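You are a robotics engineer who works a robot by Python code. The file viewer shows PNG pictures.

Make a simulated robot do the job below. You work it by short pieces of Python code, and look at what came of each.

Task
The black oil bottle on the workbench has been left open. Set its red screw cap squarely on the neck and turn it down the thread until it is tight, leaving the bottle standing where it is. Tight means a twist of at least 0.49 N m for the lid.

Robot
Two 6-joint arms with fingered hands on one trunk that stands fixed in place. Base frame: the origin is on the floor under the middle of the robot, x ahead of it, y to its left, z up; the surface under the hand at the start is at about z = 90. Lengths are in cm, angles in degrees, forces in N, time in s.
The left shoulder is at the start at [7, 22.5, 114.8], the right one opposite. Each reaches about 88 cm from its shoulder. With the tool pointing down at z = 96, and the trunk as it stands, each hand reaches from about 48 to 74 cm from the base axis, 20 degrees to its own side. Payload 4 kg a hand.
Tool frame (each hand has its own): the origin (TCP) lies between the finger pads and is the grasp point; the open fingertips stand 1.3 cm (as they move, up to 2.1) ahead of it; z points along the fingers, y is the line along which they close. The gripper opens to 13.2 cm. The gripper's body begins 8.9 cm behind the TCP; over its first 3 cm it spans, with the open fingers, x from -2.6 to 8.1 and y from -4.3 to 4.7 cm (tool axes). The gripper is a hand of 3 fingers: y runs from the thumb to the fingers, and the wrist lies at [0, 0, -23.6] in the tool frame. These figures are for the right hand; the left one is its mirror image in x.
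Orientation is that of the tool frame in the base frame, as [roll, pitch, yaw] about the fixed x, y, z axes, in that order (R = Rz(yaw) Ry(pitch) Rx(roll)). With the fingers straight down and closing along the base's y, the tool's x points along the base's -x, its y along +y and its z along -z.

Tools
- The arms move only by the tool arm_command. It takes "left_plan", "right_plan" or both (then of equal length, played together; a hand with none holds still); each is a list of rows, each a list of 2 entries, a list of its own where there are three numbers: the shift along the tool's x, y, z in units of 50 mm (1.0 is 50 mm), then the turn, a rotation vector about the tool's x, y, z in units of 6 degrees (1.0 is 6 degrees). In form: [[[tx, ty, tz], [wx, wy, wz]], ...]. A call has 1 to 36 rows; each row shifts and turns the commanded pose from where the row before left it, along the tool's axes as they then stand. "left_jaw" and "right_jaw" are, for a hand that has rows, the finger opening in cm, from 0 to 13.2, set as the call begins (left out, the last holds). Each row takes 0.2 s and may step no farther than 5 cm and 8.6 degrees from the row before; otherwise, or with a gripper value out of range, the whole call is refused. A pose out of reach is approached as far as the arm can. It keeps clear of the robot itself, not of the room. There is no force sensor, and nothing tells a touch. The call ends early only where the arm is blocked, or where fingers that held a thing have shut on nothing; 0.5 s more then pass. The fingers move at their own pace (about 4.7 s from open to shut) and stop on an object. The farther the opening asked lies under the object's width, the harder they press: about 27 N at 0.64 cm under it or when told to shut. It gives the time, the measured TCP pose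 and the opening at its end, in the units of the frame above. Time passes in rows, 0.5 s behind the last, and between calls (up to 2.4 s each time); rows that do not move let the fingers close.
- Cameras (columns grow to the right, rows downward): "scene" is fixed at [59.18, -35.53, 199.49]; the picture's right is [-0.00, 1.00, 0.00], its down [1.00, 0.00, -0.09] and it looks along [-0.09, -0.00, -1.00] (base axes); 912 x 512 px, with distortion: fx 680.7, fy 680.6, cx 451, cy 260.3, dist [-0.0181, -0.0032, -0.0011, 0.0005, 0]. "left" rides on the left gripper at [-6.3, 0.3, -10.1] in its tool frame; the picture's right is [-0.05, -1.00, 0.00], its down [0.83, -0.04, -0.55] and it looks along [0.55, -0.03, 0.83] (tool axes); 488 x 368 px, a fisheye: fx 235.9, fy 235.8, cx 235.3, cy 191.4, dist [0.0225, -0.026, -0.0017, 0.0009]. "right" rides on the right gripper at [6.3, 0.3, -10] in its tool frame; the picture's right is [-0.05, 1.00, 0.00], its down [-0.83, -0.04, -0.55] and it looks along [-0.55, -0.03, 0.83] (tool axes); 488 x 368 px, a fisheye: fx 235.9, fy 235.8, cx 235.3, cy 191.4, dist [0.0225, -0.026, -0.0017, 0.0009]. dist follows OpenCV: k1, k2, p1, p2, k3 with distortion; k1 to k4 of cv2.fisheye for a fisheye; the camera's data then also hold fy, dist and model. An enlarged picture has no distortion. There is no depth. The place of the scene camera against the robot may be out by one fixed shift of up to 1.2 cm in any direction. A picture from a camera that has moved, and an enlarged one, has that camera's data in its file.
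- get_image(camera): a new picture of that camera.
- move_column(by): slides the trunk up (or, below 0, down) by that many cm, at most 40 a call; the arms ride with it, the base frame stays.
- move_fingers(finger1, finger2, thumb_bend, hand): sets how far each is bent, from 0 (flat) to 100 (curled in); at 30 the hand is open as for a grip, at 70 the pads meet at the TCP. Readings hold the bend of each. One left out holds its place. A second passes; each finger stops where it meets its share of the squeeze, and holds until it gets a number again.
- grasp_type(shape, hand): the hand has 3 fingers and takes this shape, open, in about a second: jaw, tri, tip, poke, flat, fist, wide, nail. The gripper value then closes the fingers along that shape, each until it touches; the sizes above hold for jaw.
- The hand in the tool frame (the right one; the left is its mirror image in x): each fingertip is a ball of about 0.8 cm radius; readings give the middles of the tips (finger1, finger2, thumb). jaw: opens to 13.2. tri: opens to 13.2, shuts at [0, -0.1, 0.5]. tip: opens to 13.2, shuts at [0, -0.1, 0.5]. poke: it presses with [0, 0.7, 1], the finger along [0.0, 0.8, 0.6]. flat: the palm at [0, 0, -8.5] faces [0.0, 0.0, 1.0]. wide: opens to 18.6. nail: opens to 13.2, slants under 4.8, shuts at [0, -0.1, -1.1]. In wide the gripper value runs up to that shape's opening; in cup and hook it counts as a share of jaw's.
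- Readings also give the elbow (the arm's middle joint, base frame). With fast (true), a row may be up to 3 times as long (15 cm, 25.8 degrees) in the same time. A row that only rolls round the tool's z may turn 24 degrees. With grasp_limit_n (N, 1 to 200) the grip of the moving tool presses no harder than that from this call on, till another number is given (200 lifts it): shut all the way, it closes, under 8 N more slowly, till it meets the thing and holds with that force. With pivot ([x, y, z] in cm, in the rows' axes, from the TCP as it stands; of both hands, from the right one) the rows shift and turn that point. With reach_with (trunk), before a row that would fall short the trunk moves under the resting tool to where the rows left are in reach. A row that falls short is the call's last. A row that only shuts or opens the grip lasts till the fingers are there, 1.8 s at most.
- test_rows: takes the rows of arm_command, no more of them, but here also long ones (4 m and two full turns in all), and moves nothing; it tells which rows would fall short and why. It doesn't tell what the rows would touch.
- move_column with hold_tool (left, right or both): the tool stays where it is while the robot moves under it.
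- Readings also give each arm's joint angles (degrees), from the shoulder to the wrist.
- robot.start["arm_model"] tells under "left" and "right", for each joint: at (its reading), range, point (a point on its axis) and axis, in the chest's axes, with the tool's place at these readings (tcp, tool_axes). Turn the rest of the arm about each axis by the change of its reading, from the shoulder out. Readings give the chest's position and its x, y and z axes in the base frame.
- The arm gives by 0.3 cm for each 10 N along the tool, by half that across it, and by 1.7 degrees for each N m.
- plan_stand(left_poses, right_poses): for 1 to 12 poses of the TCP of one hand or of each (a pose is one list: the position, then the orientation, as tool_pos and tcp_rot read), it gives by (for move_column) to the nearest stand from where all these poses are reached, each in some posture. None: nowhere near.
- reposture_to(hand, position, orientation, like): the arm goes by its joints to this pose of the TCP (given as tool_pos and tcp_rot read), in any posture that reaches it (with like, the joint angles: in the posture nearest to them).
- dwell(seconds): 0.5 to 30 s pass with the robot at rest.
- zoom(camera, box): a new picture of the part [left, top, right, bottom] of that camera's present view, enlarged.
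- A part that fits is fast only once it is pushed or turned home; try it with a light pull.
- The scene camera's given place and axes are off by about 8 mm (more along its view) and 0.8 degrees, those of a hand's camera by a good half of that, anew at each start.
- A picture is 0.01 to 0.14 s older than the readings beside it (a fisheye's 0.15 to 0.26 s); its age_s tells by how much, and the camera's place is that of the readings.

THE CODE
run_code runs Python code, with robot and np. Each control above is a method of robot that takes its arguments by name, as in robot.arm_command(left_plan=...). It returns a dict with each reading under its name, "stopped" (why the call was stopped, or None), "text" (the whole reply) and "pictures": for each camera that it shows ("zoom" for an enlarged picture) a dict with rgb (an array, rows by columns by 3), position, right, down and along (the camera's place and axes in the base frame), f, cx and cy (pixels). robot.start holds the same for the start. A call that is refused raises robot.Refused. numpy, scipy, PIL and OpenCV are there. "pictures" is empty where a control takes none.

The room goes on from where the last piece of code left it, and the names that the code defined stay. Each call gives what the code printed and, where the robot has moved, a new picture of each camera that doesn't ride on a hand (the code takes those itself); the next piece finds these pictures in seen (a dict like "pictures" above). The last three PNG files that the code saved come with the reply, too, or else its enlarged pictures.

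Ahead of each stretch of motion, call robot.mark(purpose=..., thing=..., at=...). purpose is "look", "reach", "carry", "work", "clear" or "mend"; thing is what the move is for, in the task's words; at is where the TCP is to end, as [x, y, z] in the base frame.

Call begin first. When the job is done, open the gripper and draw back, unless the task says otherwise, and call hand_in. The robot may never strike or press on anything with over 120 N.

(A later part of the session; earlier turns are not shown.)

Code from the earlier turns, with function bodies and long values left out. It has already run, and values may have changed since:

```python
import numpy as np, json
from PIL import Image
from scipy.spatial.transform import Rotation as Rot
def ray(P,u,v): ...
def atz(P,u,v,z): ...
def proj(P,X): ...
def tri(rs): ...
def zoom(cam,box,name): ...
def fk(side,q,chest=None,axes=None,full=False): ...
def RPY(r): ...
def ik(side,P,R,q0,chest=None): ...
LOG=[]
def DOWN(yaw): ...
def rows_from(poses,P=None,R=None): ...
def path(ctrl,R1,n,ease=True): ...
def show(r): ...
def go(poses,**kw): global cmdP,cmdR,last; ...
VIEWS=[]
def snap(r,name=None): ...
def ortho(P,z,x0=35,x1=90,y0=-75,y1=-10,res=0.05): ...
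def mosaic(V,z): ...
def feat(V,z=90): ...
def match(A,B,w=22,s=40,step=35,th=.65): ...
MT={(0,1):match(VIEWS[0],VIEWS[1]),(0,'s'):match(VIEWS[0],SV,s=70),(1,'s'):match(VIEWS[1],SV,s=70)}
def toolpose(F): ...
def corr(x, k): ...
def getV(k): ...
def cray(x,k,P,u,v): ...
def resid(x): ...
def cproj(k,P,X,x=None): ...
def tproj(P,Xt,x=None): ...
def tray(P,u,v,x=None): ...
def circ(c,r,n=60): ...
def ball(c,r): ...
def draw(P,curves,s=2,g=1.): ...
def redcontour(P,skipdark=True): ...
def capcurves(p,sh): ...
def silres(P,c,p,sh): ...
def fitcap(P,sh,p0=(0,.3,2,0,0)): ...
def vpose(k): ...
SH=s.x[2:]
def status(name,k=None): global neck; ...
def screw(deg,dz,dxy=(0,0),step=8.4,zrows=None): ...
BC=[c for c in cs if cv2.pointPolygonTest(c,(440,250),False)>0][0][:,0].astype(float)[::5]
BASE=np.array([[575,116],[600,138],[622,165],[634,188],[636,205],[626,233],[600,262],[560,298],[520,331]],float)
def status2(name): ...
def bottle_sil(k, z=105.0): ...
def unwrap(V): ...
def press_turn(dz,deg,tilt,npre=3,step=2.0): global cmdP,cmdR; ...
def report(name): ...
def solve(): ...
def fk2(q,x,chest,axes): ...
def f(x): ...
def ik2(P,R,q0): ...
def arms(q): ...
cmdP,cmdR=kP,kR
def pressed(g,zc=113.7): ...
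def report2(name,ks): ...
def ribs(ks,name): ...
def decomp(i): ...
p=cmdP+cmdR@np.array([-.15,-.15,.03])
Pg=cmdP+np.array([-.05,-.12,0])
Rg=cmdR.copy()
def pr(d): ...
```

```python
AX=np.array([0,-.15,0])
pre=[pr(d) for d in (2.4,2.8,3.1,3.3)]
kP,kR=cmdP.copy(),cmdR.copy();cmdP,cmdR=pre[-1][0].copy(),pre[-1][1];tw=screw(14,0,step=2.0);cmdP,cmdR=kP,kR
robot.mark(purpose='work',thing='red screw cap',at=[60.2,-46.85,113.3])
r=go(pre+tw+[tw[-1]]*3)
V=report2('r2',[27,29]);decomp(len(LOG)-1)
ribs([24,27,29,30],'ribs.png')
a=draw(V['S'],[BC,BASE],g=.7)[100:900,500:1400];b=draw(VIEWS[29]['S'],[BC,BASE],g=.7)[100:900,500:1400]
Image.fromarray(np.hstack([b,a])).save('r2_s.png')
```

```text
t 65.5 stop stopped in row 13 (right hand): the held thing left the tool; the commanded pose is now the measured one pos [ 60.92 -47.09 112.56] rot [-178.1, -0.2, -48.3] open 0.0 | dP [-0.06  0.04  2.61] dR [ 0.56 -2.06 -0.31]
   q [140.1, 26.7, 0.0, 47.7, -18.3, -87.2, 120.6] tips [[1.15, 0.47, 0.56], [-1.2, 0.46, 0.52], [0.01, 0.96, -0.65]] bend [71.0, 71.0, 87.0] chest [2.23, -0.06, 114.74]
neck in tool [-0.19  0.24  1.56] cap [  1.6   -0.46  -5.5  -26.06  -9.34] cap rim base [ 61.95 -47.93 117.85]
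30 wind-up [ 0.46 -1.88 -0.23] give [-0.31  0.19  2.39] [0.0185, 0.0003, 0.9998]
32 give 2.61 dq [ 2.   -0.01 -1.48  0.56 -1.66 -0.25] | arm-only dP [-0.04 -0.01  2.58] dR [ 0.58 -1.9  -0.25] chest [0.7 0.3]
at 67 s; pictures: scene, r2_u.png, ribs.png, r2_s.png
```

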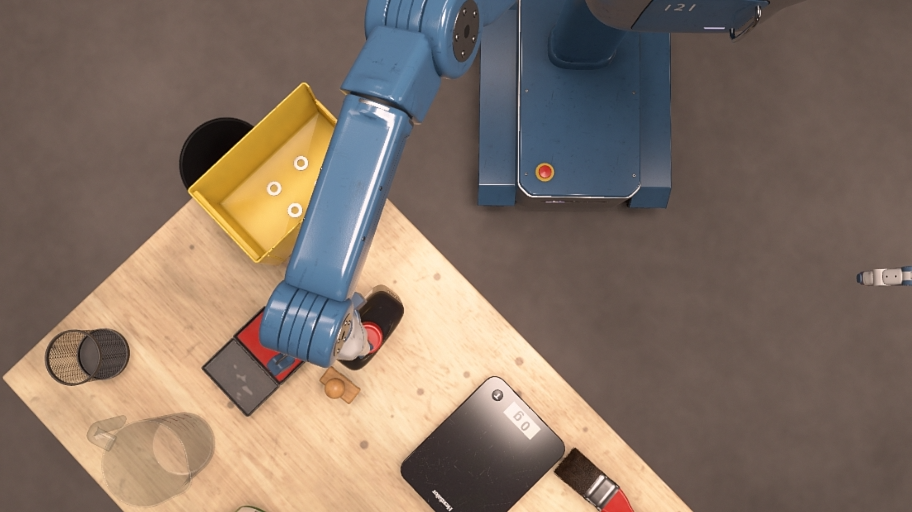

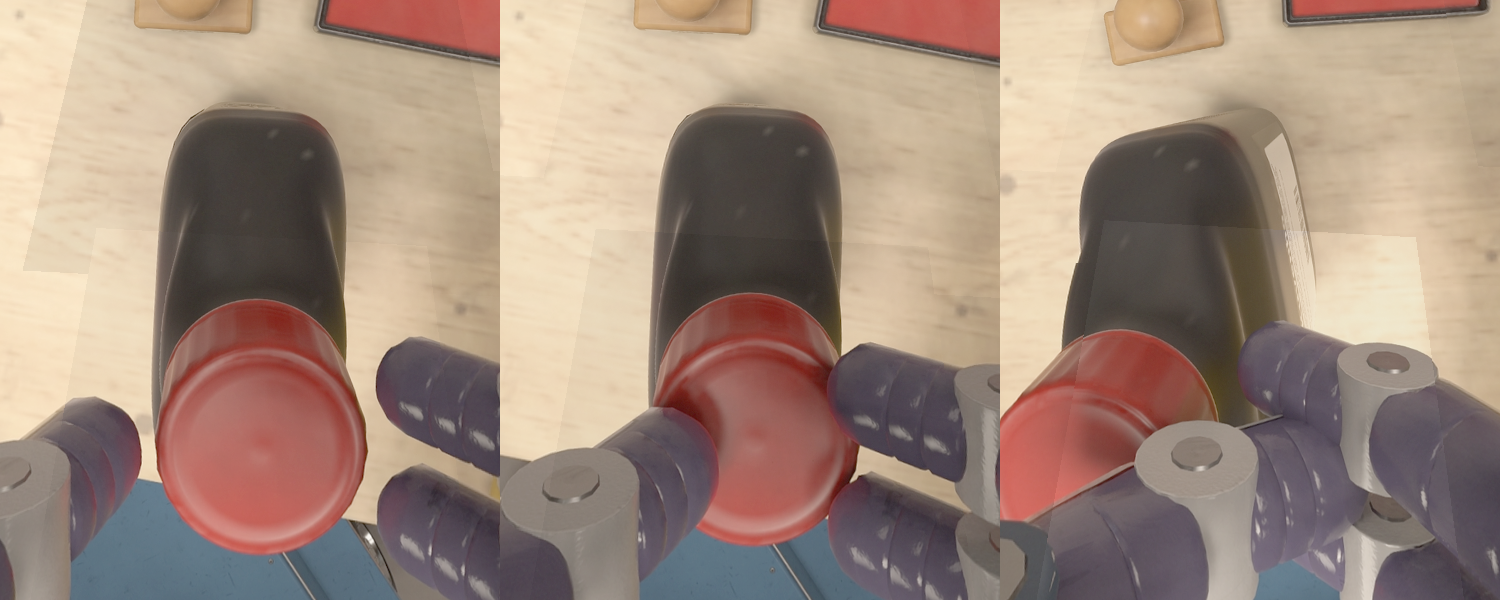

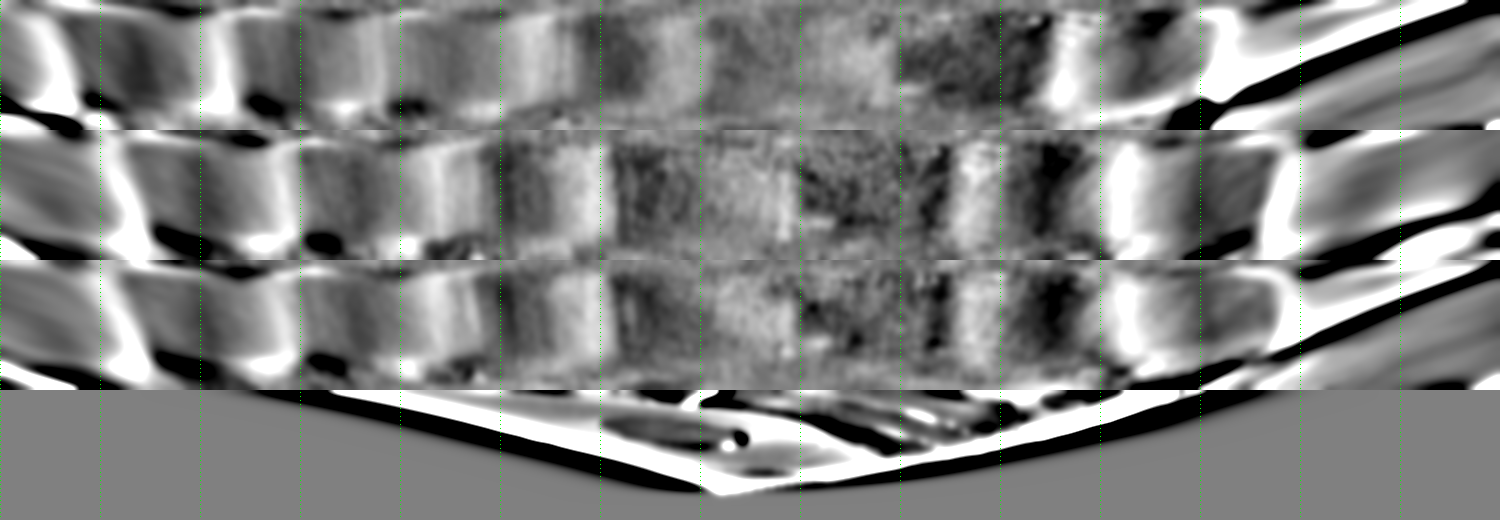

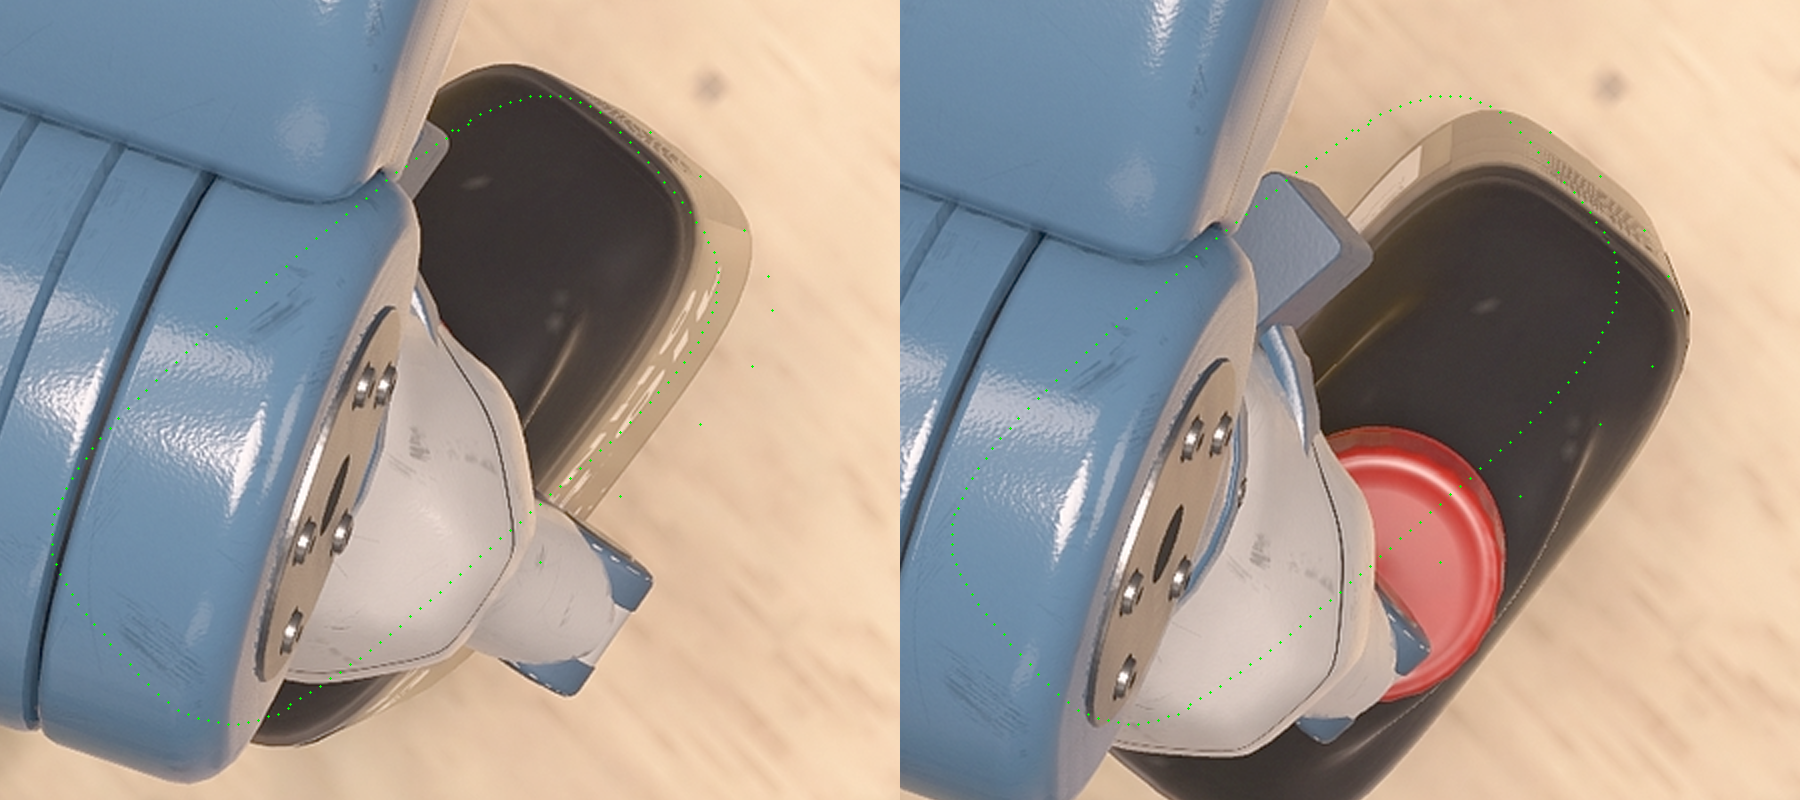

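```python
print(r['text'])
F=robot.get_image(camera='right')['pictures']['right'];Image.fromarray(F['rgb']).resize((976,736),Image.LANCZOS).save('m1.png')
CM=zoom('right',[120,105,300,285],'tmp.png');SM=zoom('scene',[300,270,420,390],'m2.png')
pm=fitcap(CM,SH,p0=(-.8,-3,2.3,-8,0));print(pm)
Image.fromarray(draw(CM,[tproj(CM,k) for k in capcurves(pm[0],SH)],g=.6)).save('m3.png')
Pm,Rm=toolpose(F);print(Pm,Rot.from_matrix(Rm).as_euler('xyz',degrees=True),Pm+Rm@pm[0][:3])
```

```text
t: 65.5
left_tool_pos: [54.75, 22.45, 121.82]
left_tcp_rot: [-180.0, -0.2, -180.0]
left_opening: 13.19
left_shape: jaw
left_bend: [30.0, 30.0, 30.0]
left_fingertips: [[-1.21, 7.38, 0.55], [1.24, 7.4, 0.51], [-0.03, -7.47, 0.36]]
left_joint angles: [161.2, 0.0, 0.0, 72.8, 0.0, -87.6, 90.0]
left_elbow: [20.26, 22.51, 144.45]
right_tool_pos: [60.92, -47.09, 112.56]
right_tcp_rot: [-178.1, -0.2, -48.3]
right_opening: 0.0
right_shape: jaw
right_bend: [71.0, 71.0, 87.0]
right_fingertips: [[1.15, 0.47, 0.56], [-1.2, 0.46, 0.52], [0.01, 0.96, -0.65]]
right_joint angles: [140.1, 26.7, 0.0, 47.7, -18.3, -87.2, 120.6]
right_elbow: [27.9, -36.94, 134.73]
right joints allow a turn about the tool's z of: [50.0, -290.0]
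trunk travel left (down, up): [-68.1, 15.9]
chest position: [2.23, -0.06, 114.74]
chest axes: [[0.9998, -0.0002, -0.0185], [0.0002, 1.0, -0.0003], [0.0185, 0.0003, 0.9998]]
stopped in row 13 (right hand): the held thing left the tool; the commanded pose is now the measured one
(array([-0.74, -2.9 ,  2.03, -8.24, -1.5 ]), np.float64(1.1090786761622056))
[ 60.82 -47.2  112.27] [-178.46    0.18  -47.93] [ 62.51 -44.67 110.33]
at 67 s; pictures: tmp.png, m2.png, m3.png
```

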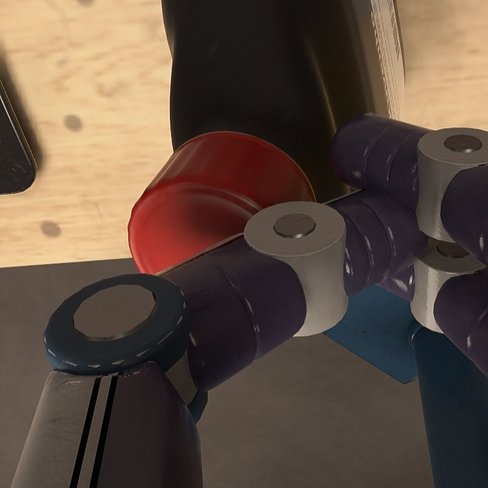

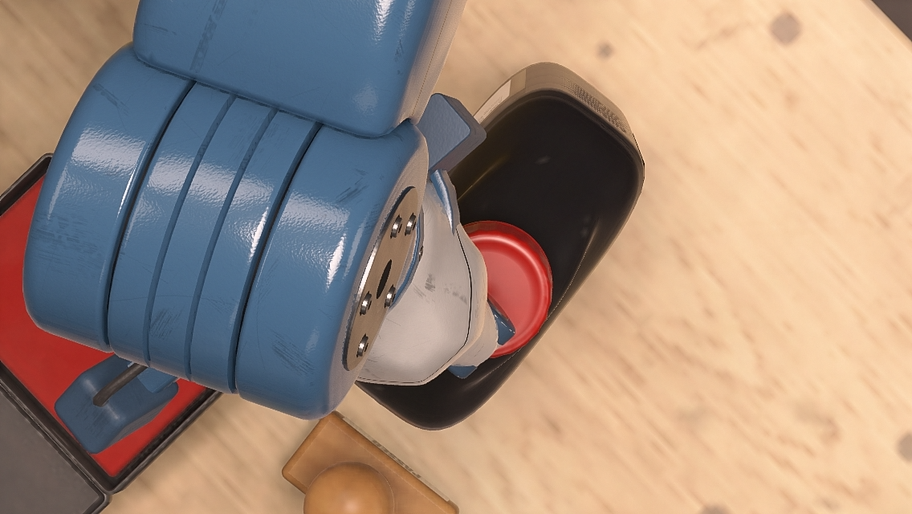

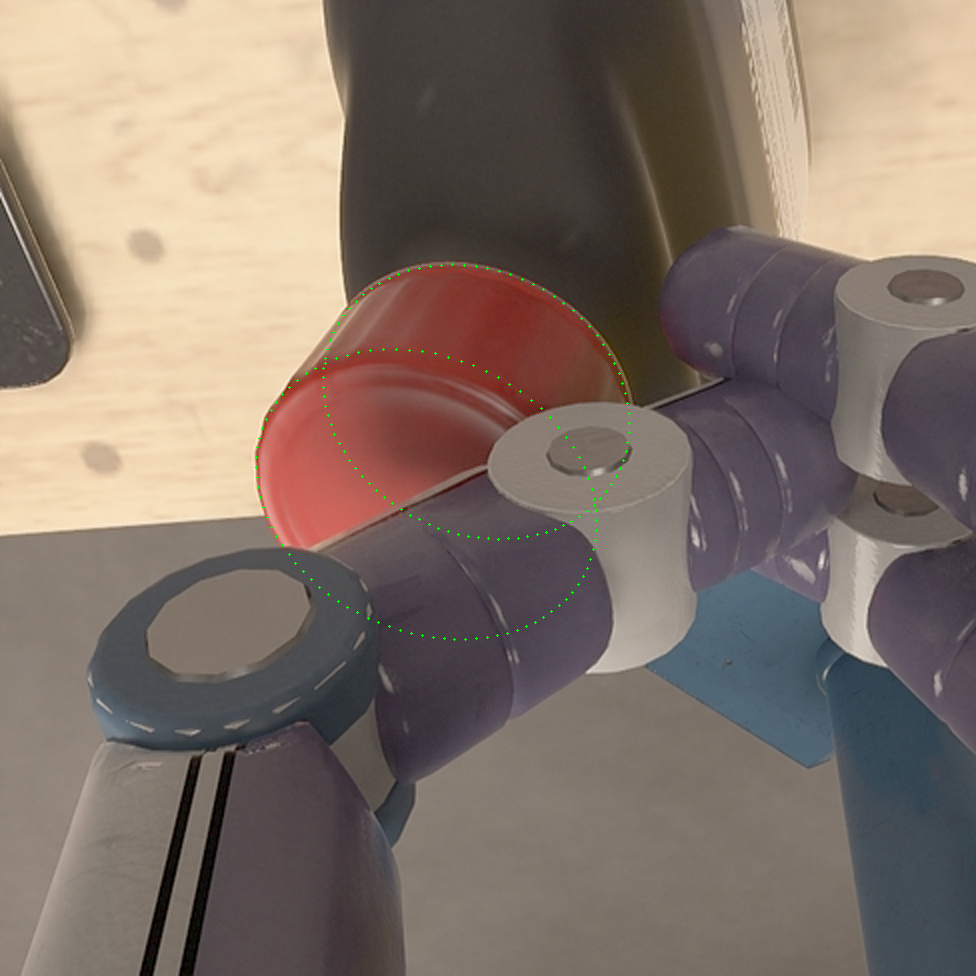

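```python
k=30
for a in (0,1,4): MT.pop((a,k))
cmdP=Pm.copy();cmdR=Rm.copy();u_,_,v_=np.linalg.svd(cmdR);cmdR=u_@v_
d=np.array([-.75,-.66,0])
poses=[(cmdP+d*s-np.array([0,0,min(.35,.15*s)]),cmdR) for s in (.2,.5,.85,1.2,1.55,1.9,2.2,2.5,2.8,3.1,3.4,3.4,3.4,3.4)]
robot.mark(purpose='mend',thing='black oil bottle',at=[float(a) for a in poses[-1][0]])
r=go(poses)
V=snap(r,'m1.png');feat(V);k=len(VIEWS)-1
for a in (0,1,4): MT[(a,k)]=match(getV(a),V)
solve()
CM=zoom('right',[120,105,300,285],'m3.png');SM=zoom('scene',[300,260,420,380],'m2.png')
pm=fitcap(CM,SH,p0=(-.5,-3,2.,0,0));Pm,Rm=vpose(k);print(k,pm,Pm,Pm+Rm@pm[0][:3])
Image.fromarray(draw(CM,[tproj(CM,c) for c in capcurves(pm[0],SH)],g=.6)).save('m3.png')
Image.fromarray(draw(SM,[BC,BASE],g=.7)[100:900,500:1400]).save('m2.png')
```

```text
t 70.0 stop None pos [ 58.36 -49.5  111.73] rot [-178.4, 0.1, -47.9] open 0.0 | dP [ 0.09 -0.06 -0.19] dR [-0.02 -0.1   0.03]
   q [144.3, 30.9, 0.0, 53.6, -23.0, -85.1, 120.1] tips [[1.18, 0.21, 0.66], [-1.23, 0.2, 0.59], [0.0, 0.32, -0.58]] bend [72.0, 72.0, 77.0] chest [2.25, -0.09, 114.79]
31 (array([-0.96, -3.37,  1.64, -4.29,  1.18]), np.float64(2.5112035232702397)) [ 58.44 -49.69 111.66] [ 60.33 -46.69 110.11]
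at 70 s; pictures: scene, m1.png, m3.png, m2.png
```

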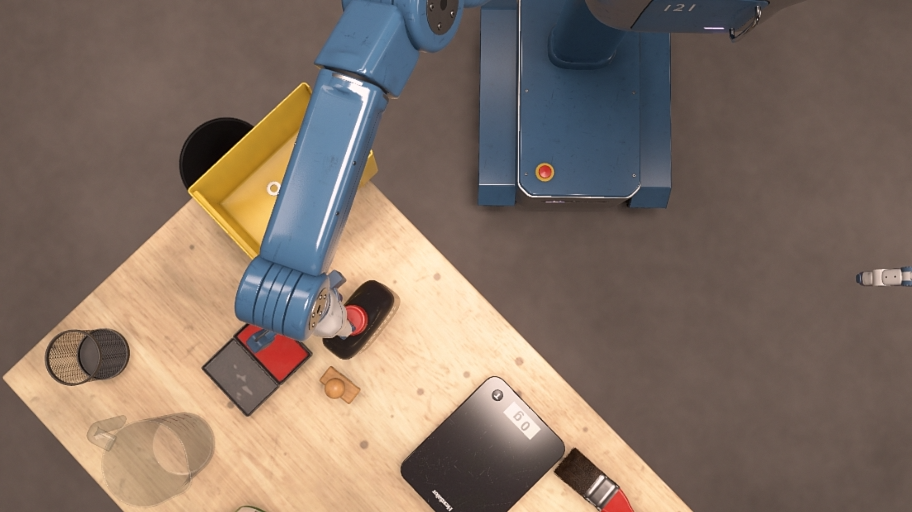

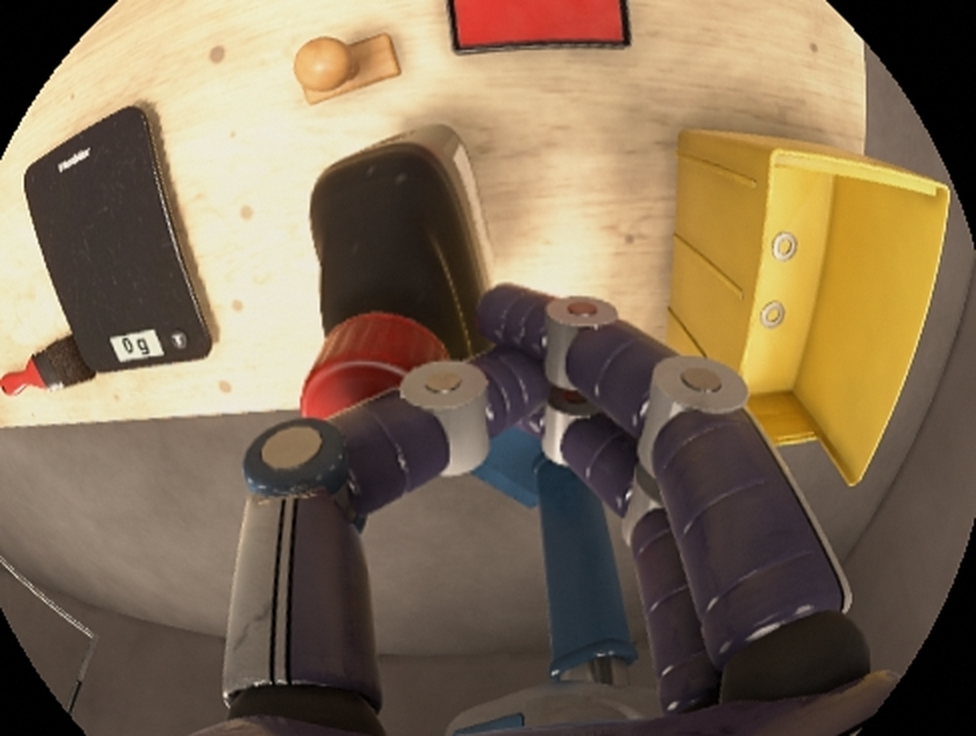

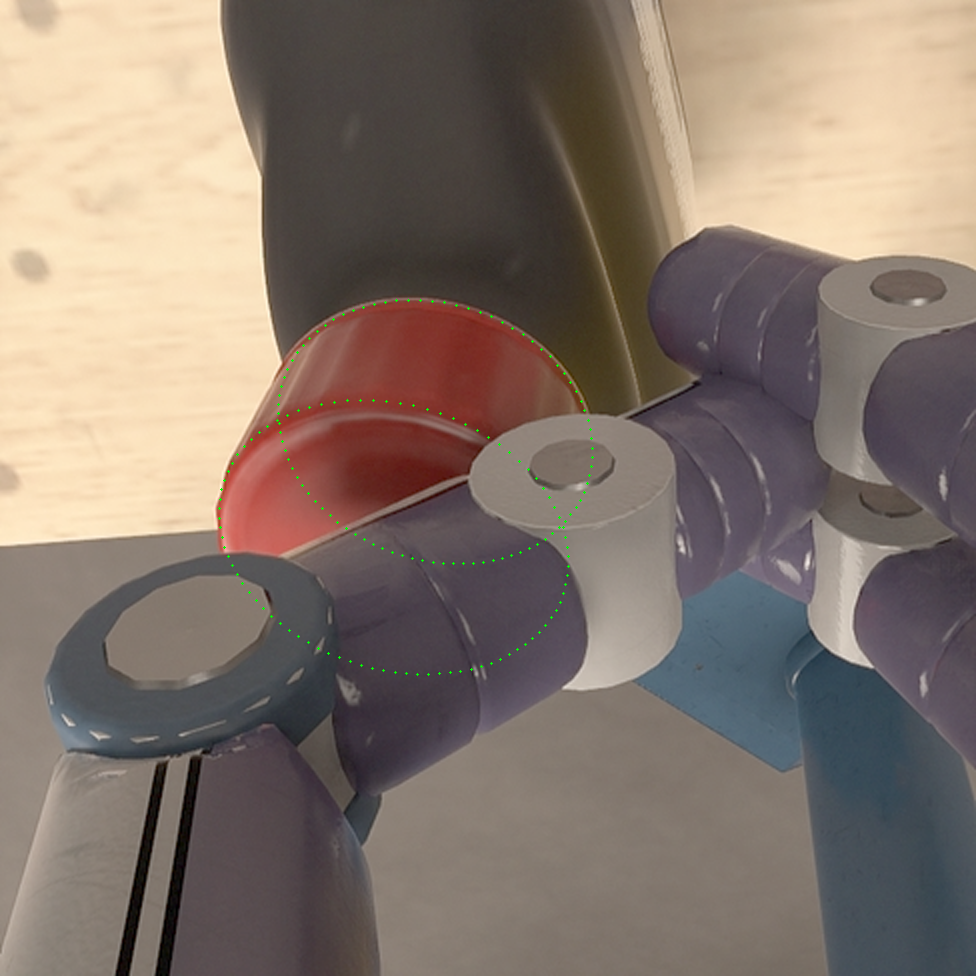

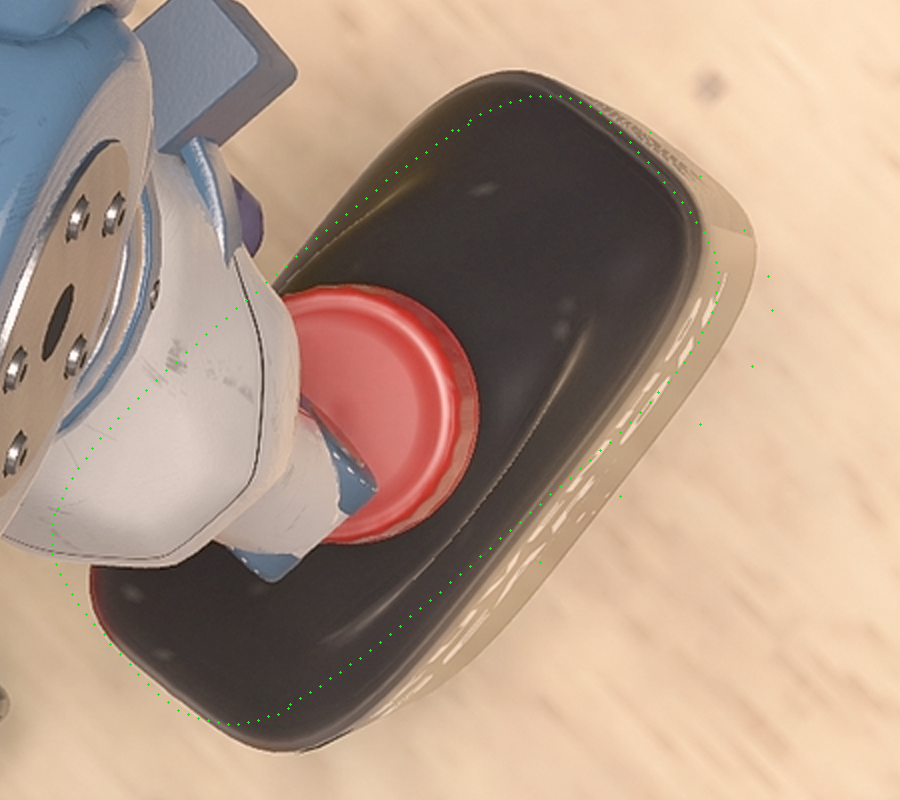

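```python
robot.mark(purpose='mend',thing='red screw cap',at=[60.35,-46.8,114.2])
r=go(path([cmdP+[0,0,2.2],cmdP+[.3,.4,3.1]],cmdR,3))
def RG(yaw): return Rot.from_rotvec(np.radians([-.05,-.1,0])).as_matrix()@DOWN(yaw)@Rot.from_euler('x',-2,degrees=True).as_matrix()
p=np.array([60.33,-46.75,114.4])
r=go(path([[60.33,-46.75,115.2],p],RG(-34),5)+[(p,RG(-34))]*4,right_jaw=2.65)
V=report2('g6',[27,29]);print(len(VIEWS)-1)
```

```text
t 71.1 stop None pos [ 58.75 -48.94 114.59] rot [-178.6, 0.3, -48.0] open 0.0 | dP [ 0.18  0.1  -0.43] dR [-0.01  0.18 -0.07]
   q [143.5, 28.9, 0.0, 48.1, -21.2, -90.1, 119.1] tips [[1.18, 0.21, 0.66], [-1.23, 0.2, 0.59], [0.0, 0.11, -0.46]] bend [72.0, 72.0, 76.0] chest [2.18, -0.07, 114.66]
t 73.0 stop None pos [ 60.58 -46.72 113.9 ] rot [177.8, -0.1, -34.2] open 2.55 | dP [ 0.25  0.03 -0.5 ] dR [-0.17  0.13 -0.2 ]
   q [139.4, 24.4, 0.0, 45.1, -20.2, -91.1, 107.3] tips [[1.14, 2.09, 0.49], [-1.19, 2.08, 0.35], [0.04, -2.33, 0.47]] bend [62.0, 62.0, 62.0] chest [2.17, -0.06, 114.66]
neck in tool [-0.1   0.02  3.19] cap [-0.2  -0.08  3.68  1.67  1.18] cap rim base [ 60.36 -46.82 110.34]
32 wind-up [-0.27  0.12 -0.18] give [ 0.22 -0.12 -0.38] [0.0191, 0.0, 0.9998]
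32
at 73 s; pictures: scene, g6_s.png, g6.png, g6_u.png
```

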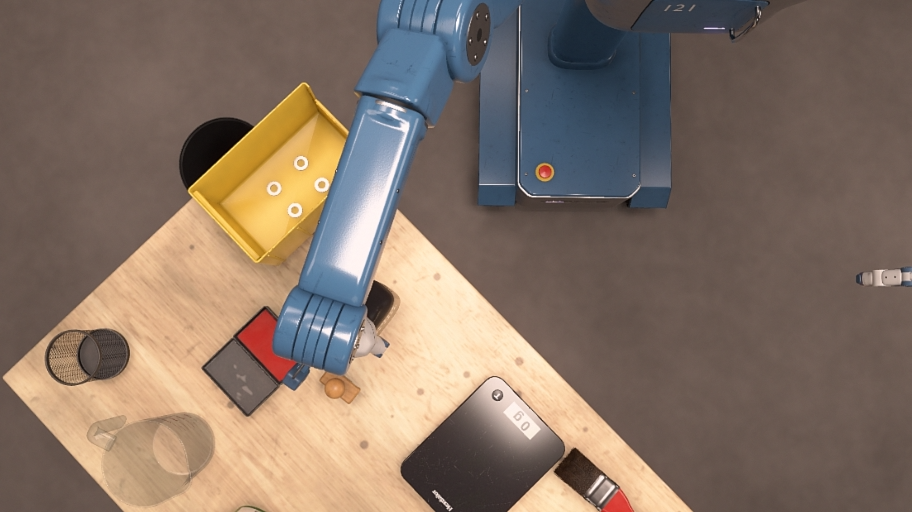

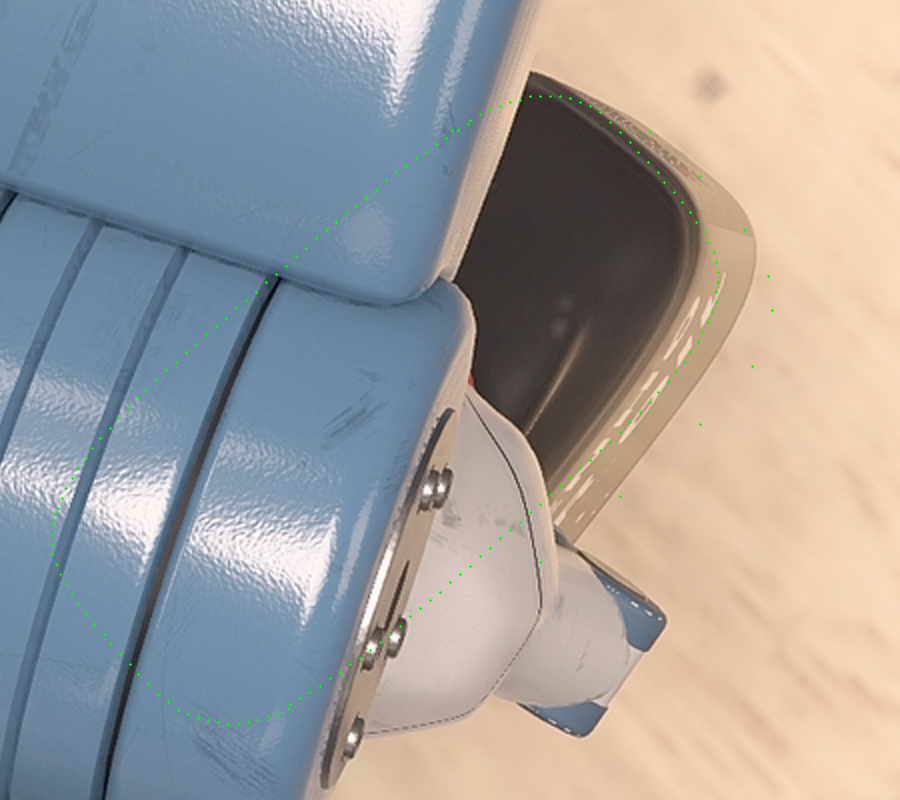

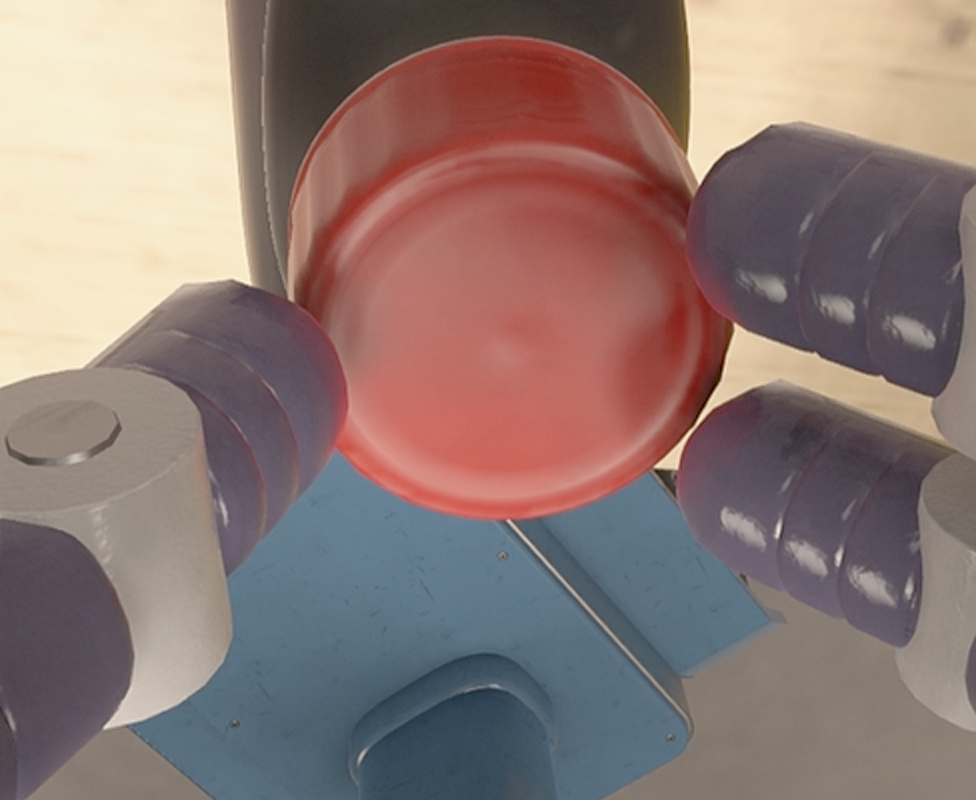

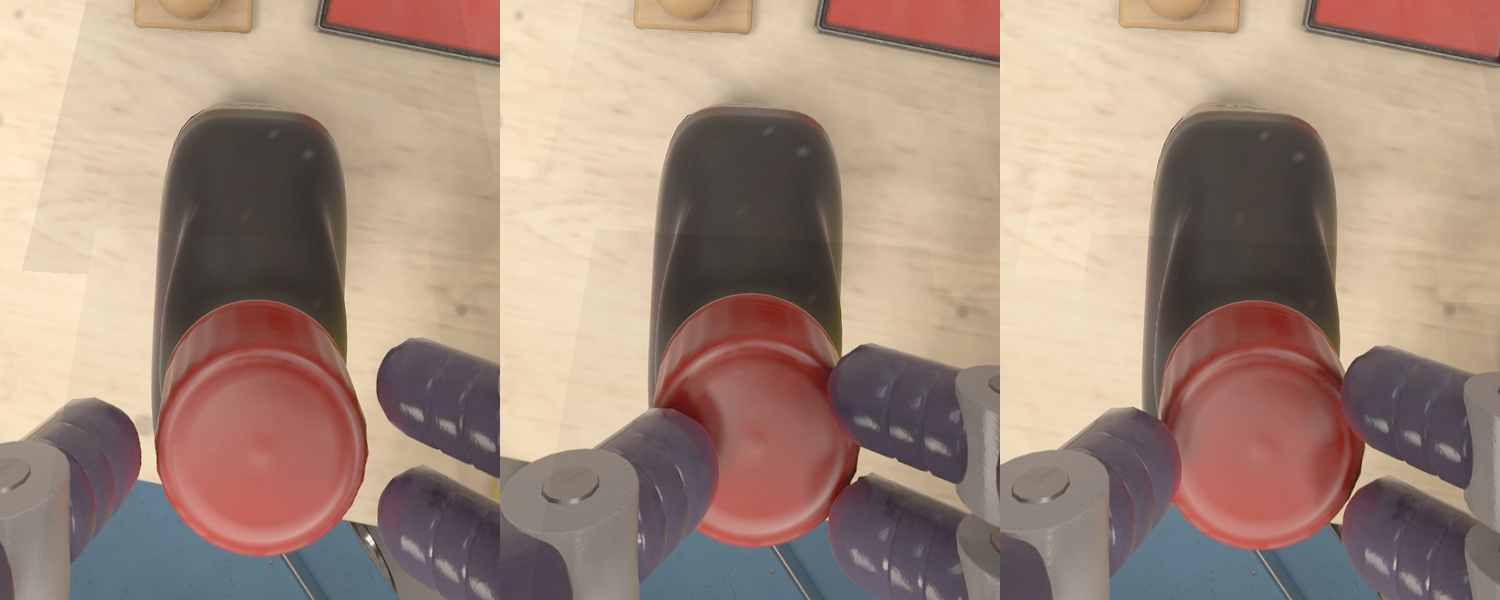

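```python
cmdP=cmdP+np.array([.35,-.05,-.52])
Rg=cmdR.copy();Pg=cmdP+cmdR@np.array([-.17,0,0])+[0,.05,0];Pg[2]=113.5
def pr(d): return (Pg+d*np.array([.2,-.085,-1.]),Rot.from_rotvec(np.radians([.26*d,.3*d,0])).as_matrix()@Rg)
robot.mark(purpose='work',thing='red screw cap',at=[60.4,-46.8,113.3])
r=go([(Pg+[0,0,.35],Rg)]+[pr(d) for d in (0,.3,.7,1.1,1.5,1.8,1.8,1.8,1.8)])
V=report2('s1',[27,32]);decomp(len(LOG)-1)
ribs([20,24,27,32,33],'ribs.png')
```

```text
t 75.5 stop None pos [ 60.47 -46.57 113.44] rot [177.8, -0.3, -34.3] open 3.04 | dP [-0.43  0.24  1.74] dR [-0.75 -0.57 -0.3 ]
   q [138.6, 24.5, 0.0, 45.3, -19.9, -90.2, 107.2] tips [[1.21, 2.21, 0.43], [-1.27, 2.2, 0.29], [-0.02, -2.08, 0.2]] bend [62.0, 62.0, 61.0] chest [1.81, 0.27, 114.7]
neck in tool [0.11 0.18 2.69] cap [-0.    0.08  3.17  1.02 -0.56] cap rim base [ 60.35 -46.81 110.36]
33 wind-up [-0.73 -0.49 -0.29] give [-0.44  0.17  1.82] [0.0154, 0.0028, 0.9999]
36 give 1.74 dq [ 0.58 -0.54 -1.41 -0.28 -1.57  0.01] | arm-only dP [-0.08  0.02  1.44] dR [-0.61 -0.28 -0.13] chest [3.8 2.8]
at 75 s; pictures: scene, s1.png, s1_u.png, ribs.png
```

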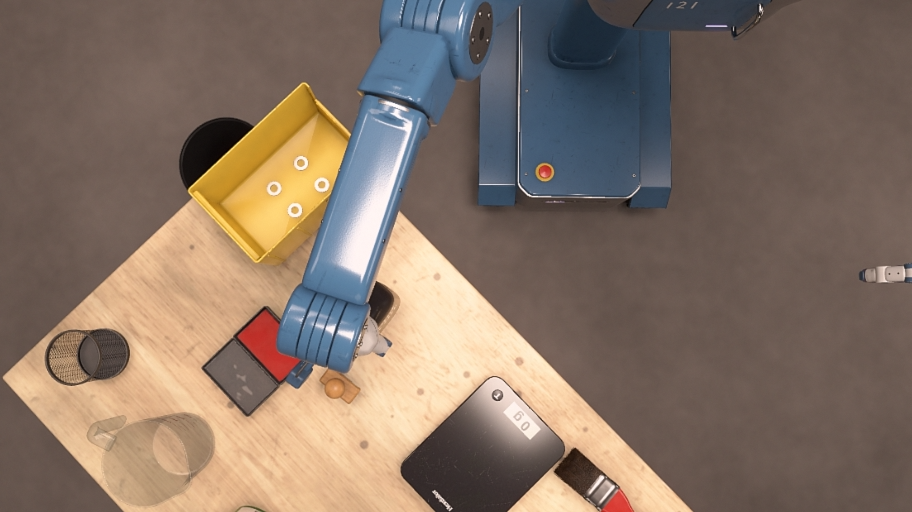

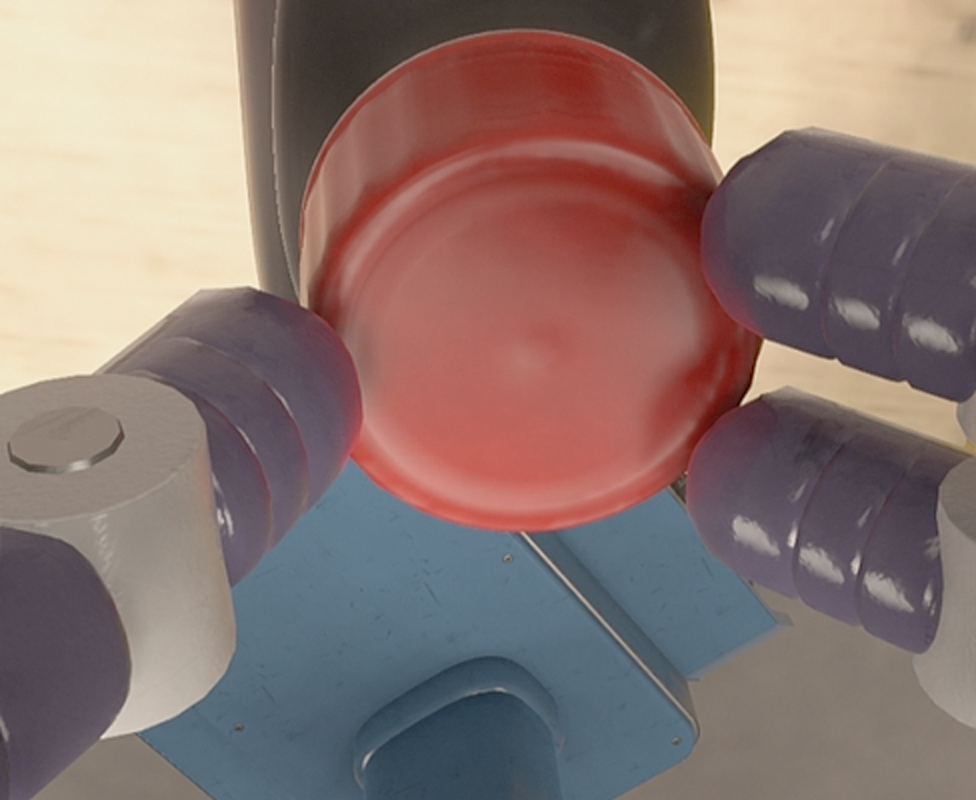

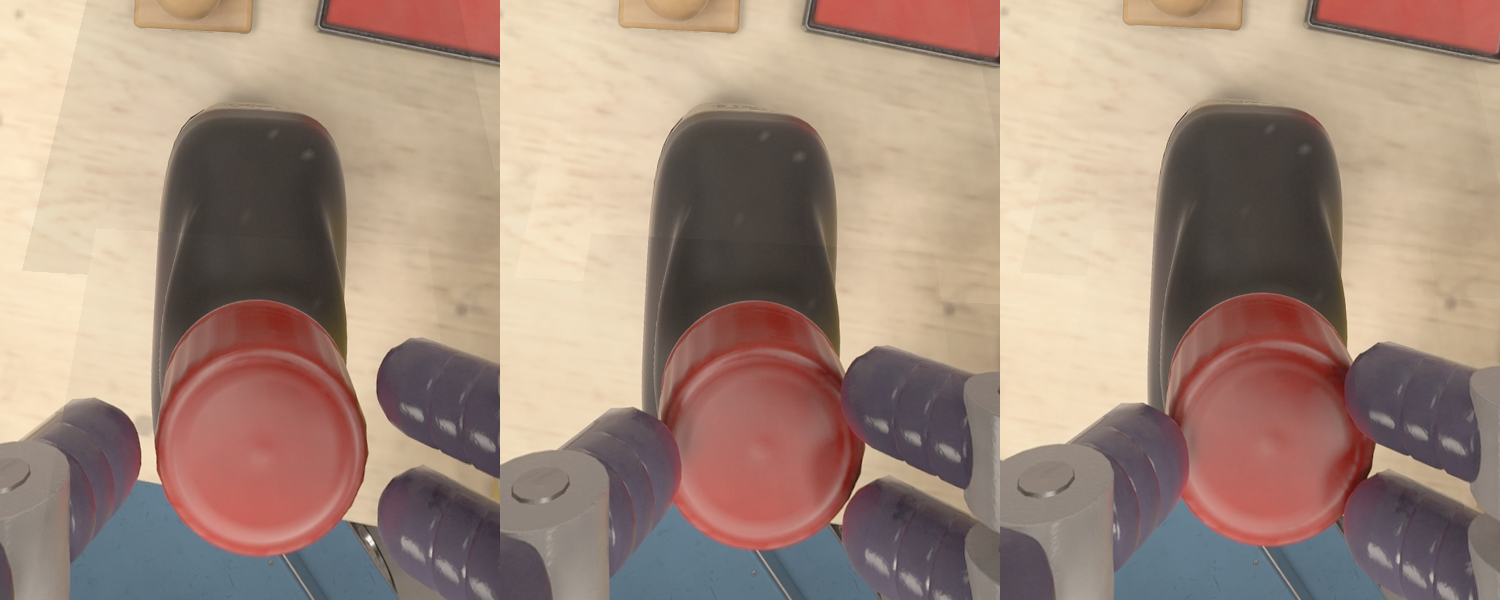

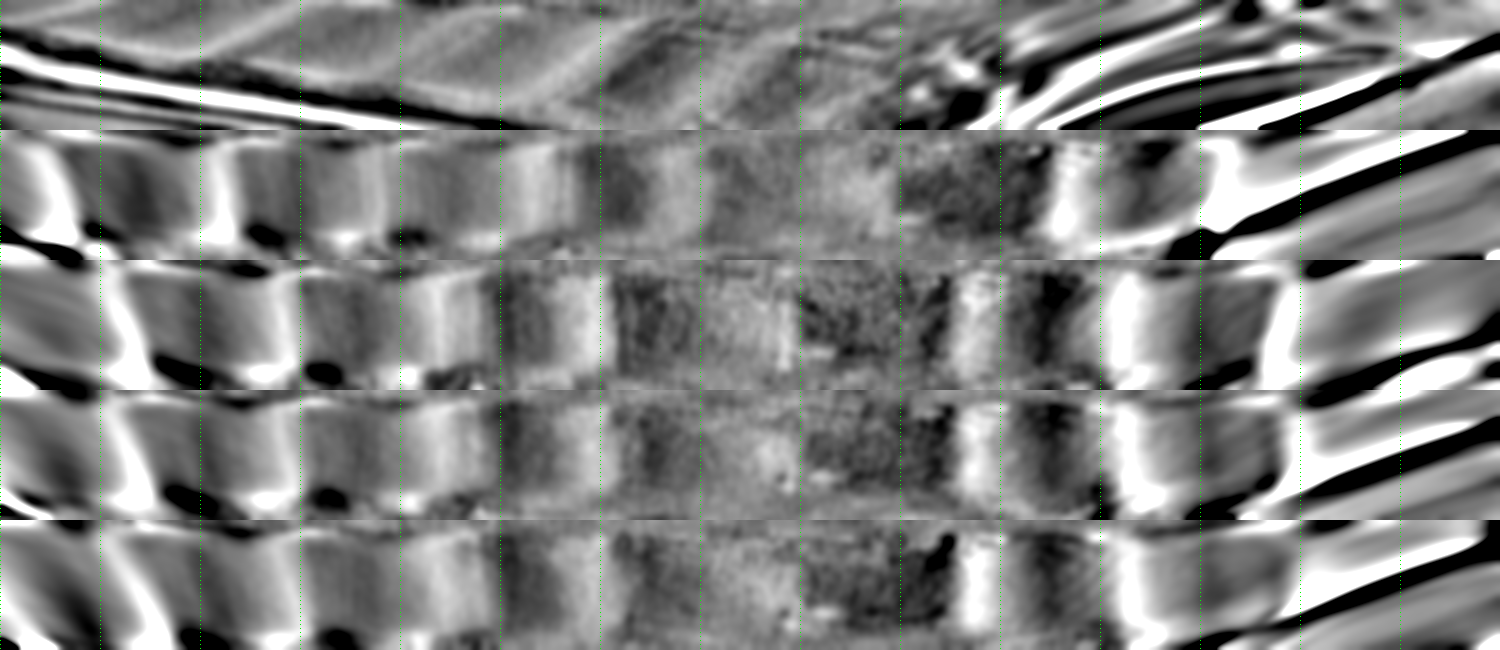

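```python
AX=np.array([0,.12,0])
pre=[pr(d) for d in (2.2,2.6,3.0,3.3,3.45)]
kP,kR=cmdP.copy(),cmdR.copy();cmdP,cmdR=pre[-1][0].copy(),pre[-1][1];tw=screw(4,0,step=2.0);cmdP,cmdR=kP,kR
robot.mark(purpose='work',thing='red screw cap',at=[60.45,-46.6,113.3])
r=go(pre+tw+[tw[-1]]*3)
V=report2('s2',[32,33]);decomp(len(LOG)-1)
ribs([32,33,34],'ribs.png')
```

```text
t 77.6 stop None pos [ 60.54 -46.47 113.46] rot [177.5, -0.4, -37.2] open 3.36 | dP [-0.7   0.48  3.41] dR [-1.4  -0.84  0.8 ]
   q [136.7, 24.3, 0.0, 43.1, -19.6, -90.8, 109.8] tips [[1.2, 2.25, 0.29], [-1.18, 2.37, 0.49], [0.0, -2.05, 0.25]] bend [62.0, 61.0, 61.0] chest [1.46, 0.67, 114.71]
neck in tool [0.08 0.25 2.47] cap [-0.04  0.14  2.95  1.71 -0.41] cap rim base [ 60.35 -46.8  110.4 ]
34 wind-up [-1.54 -0.88  0.72] give [-0.71  0.36  3.29] [0.0122, 0.0051, 0.9999]
37 give 3.41 dq [ 0.54 -1.05 -3.34 -0.57 -3.16 -1.08] | arm-only dP [-0.   -0.09  2.58] dR [-1.3  -0.36  0.73] chest [7.  5.1]
at 78 s; pictures: scene, s2.png, s2_u.png, ribs.png
```

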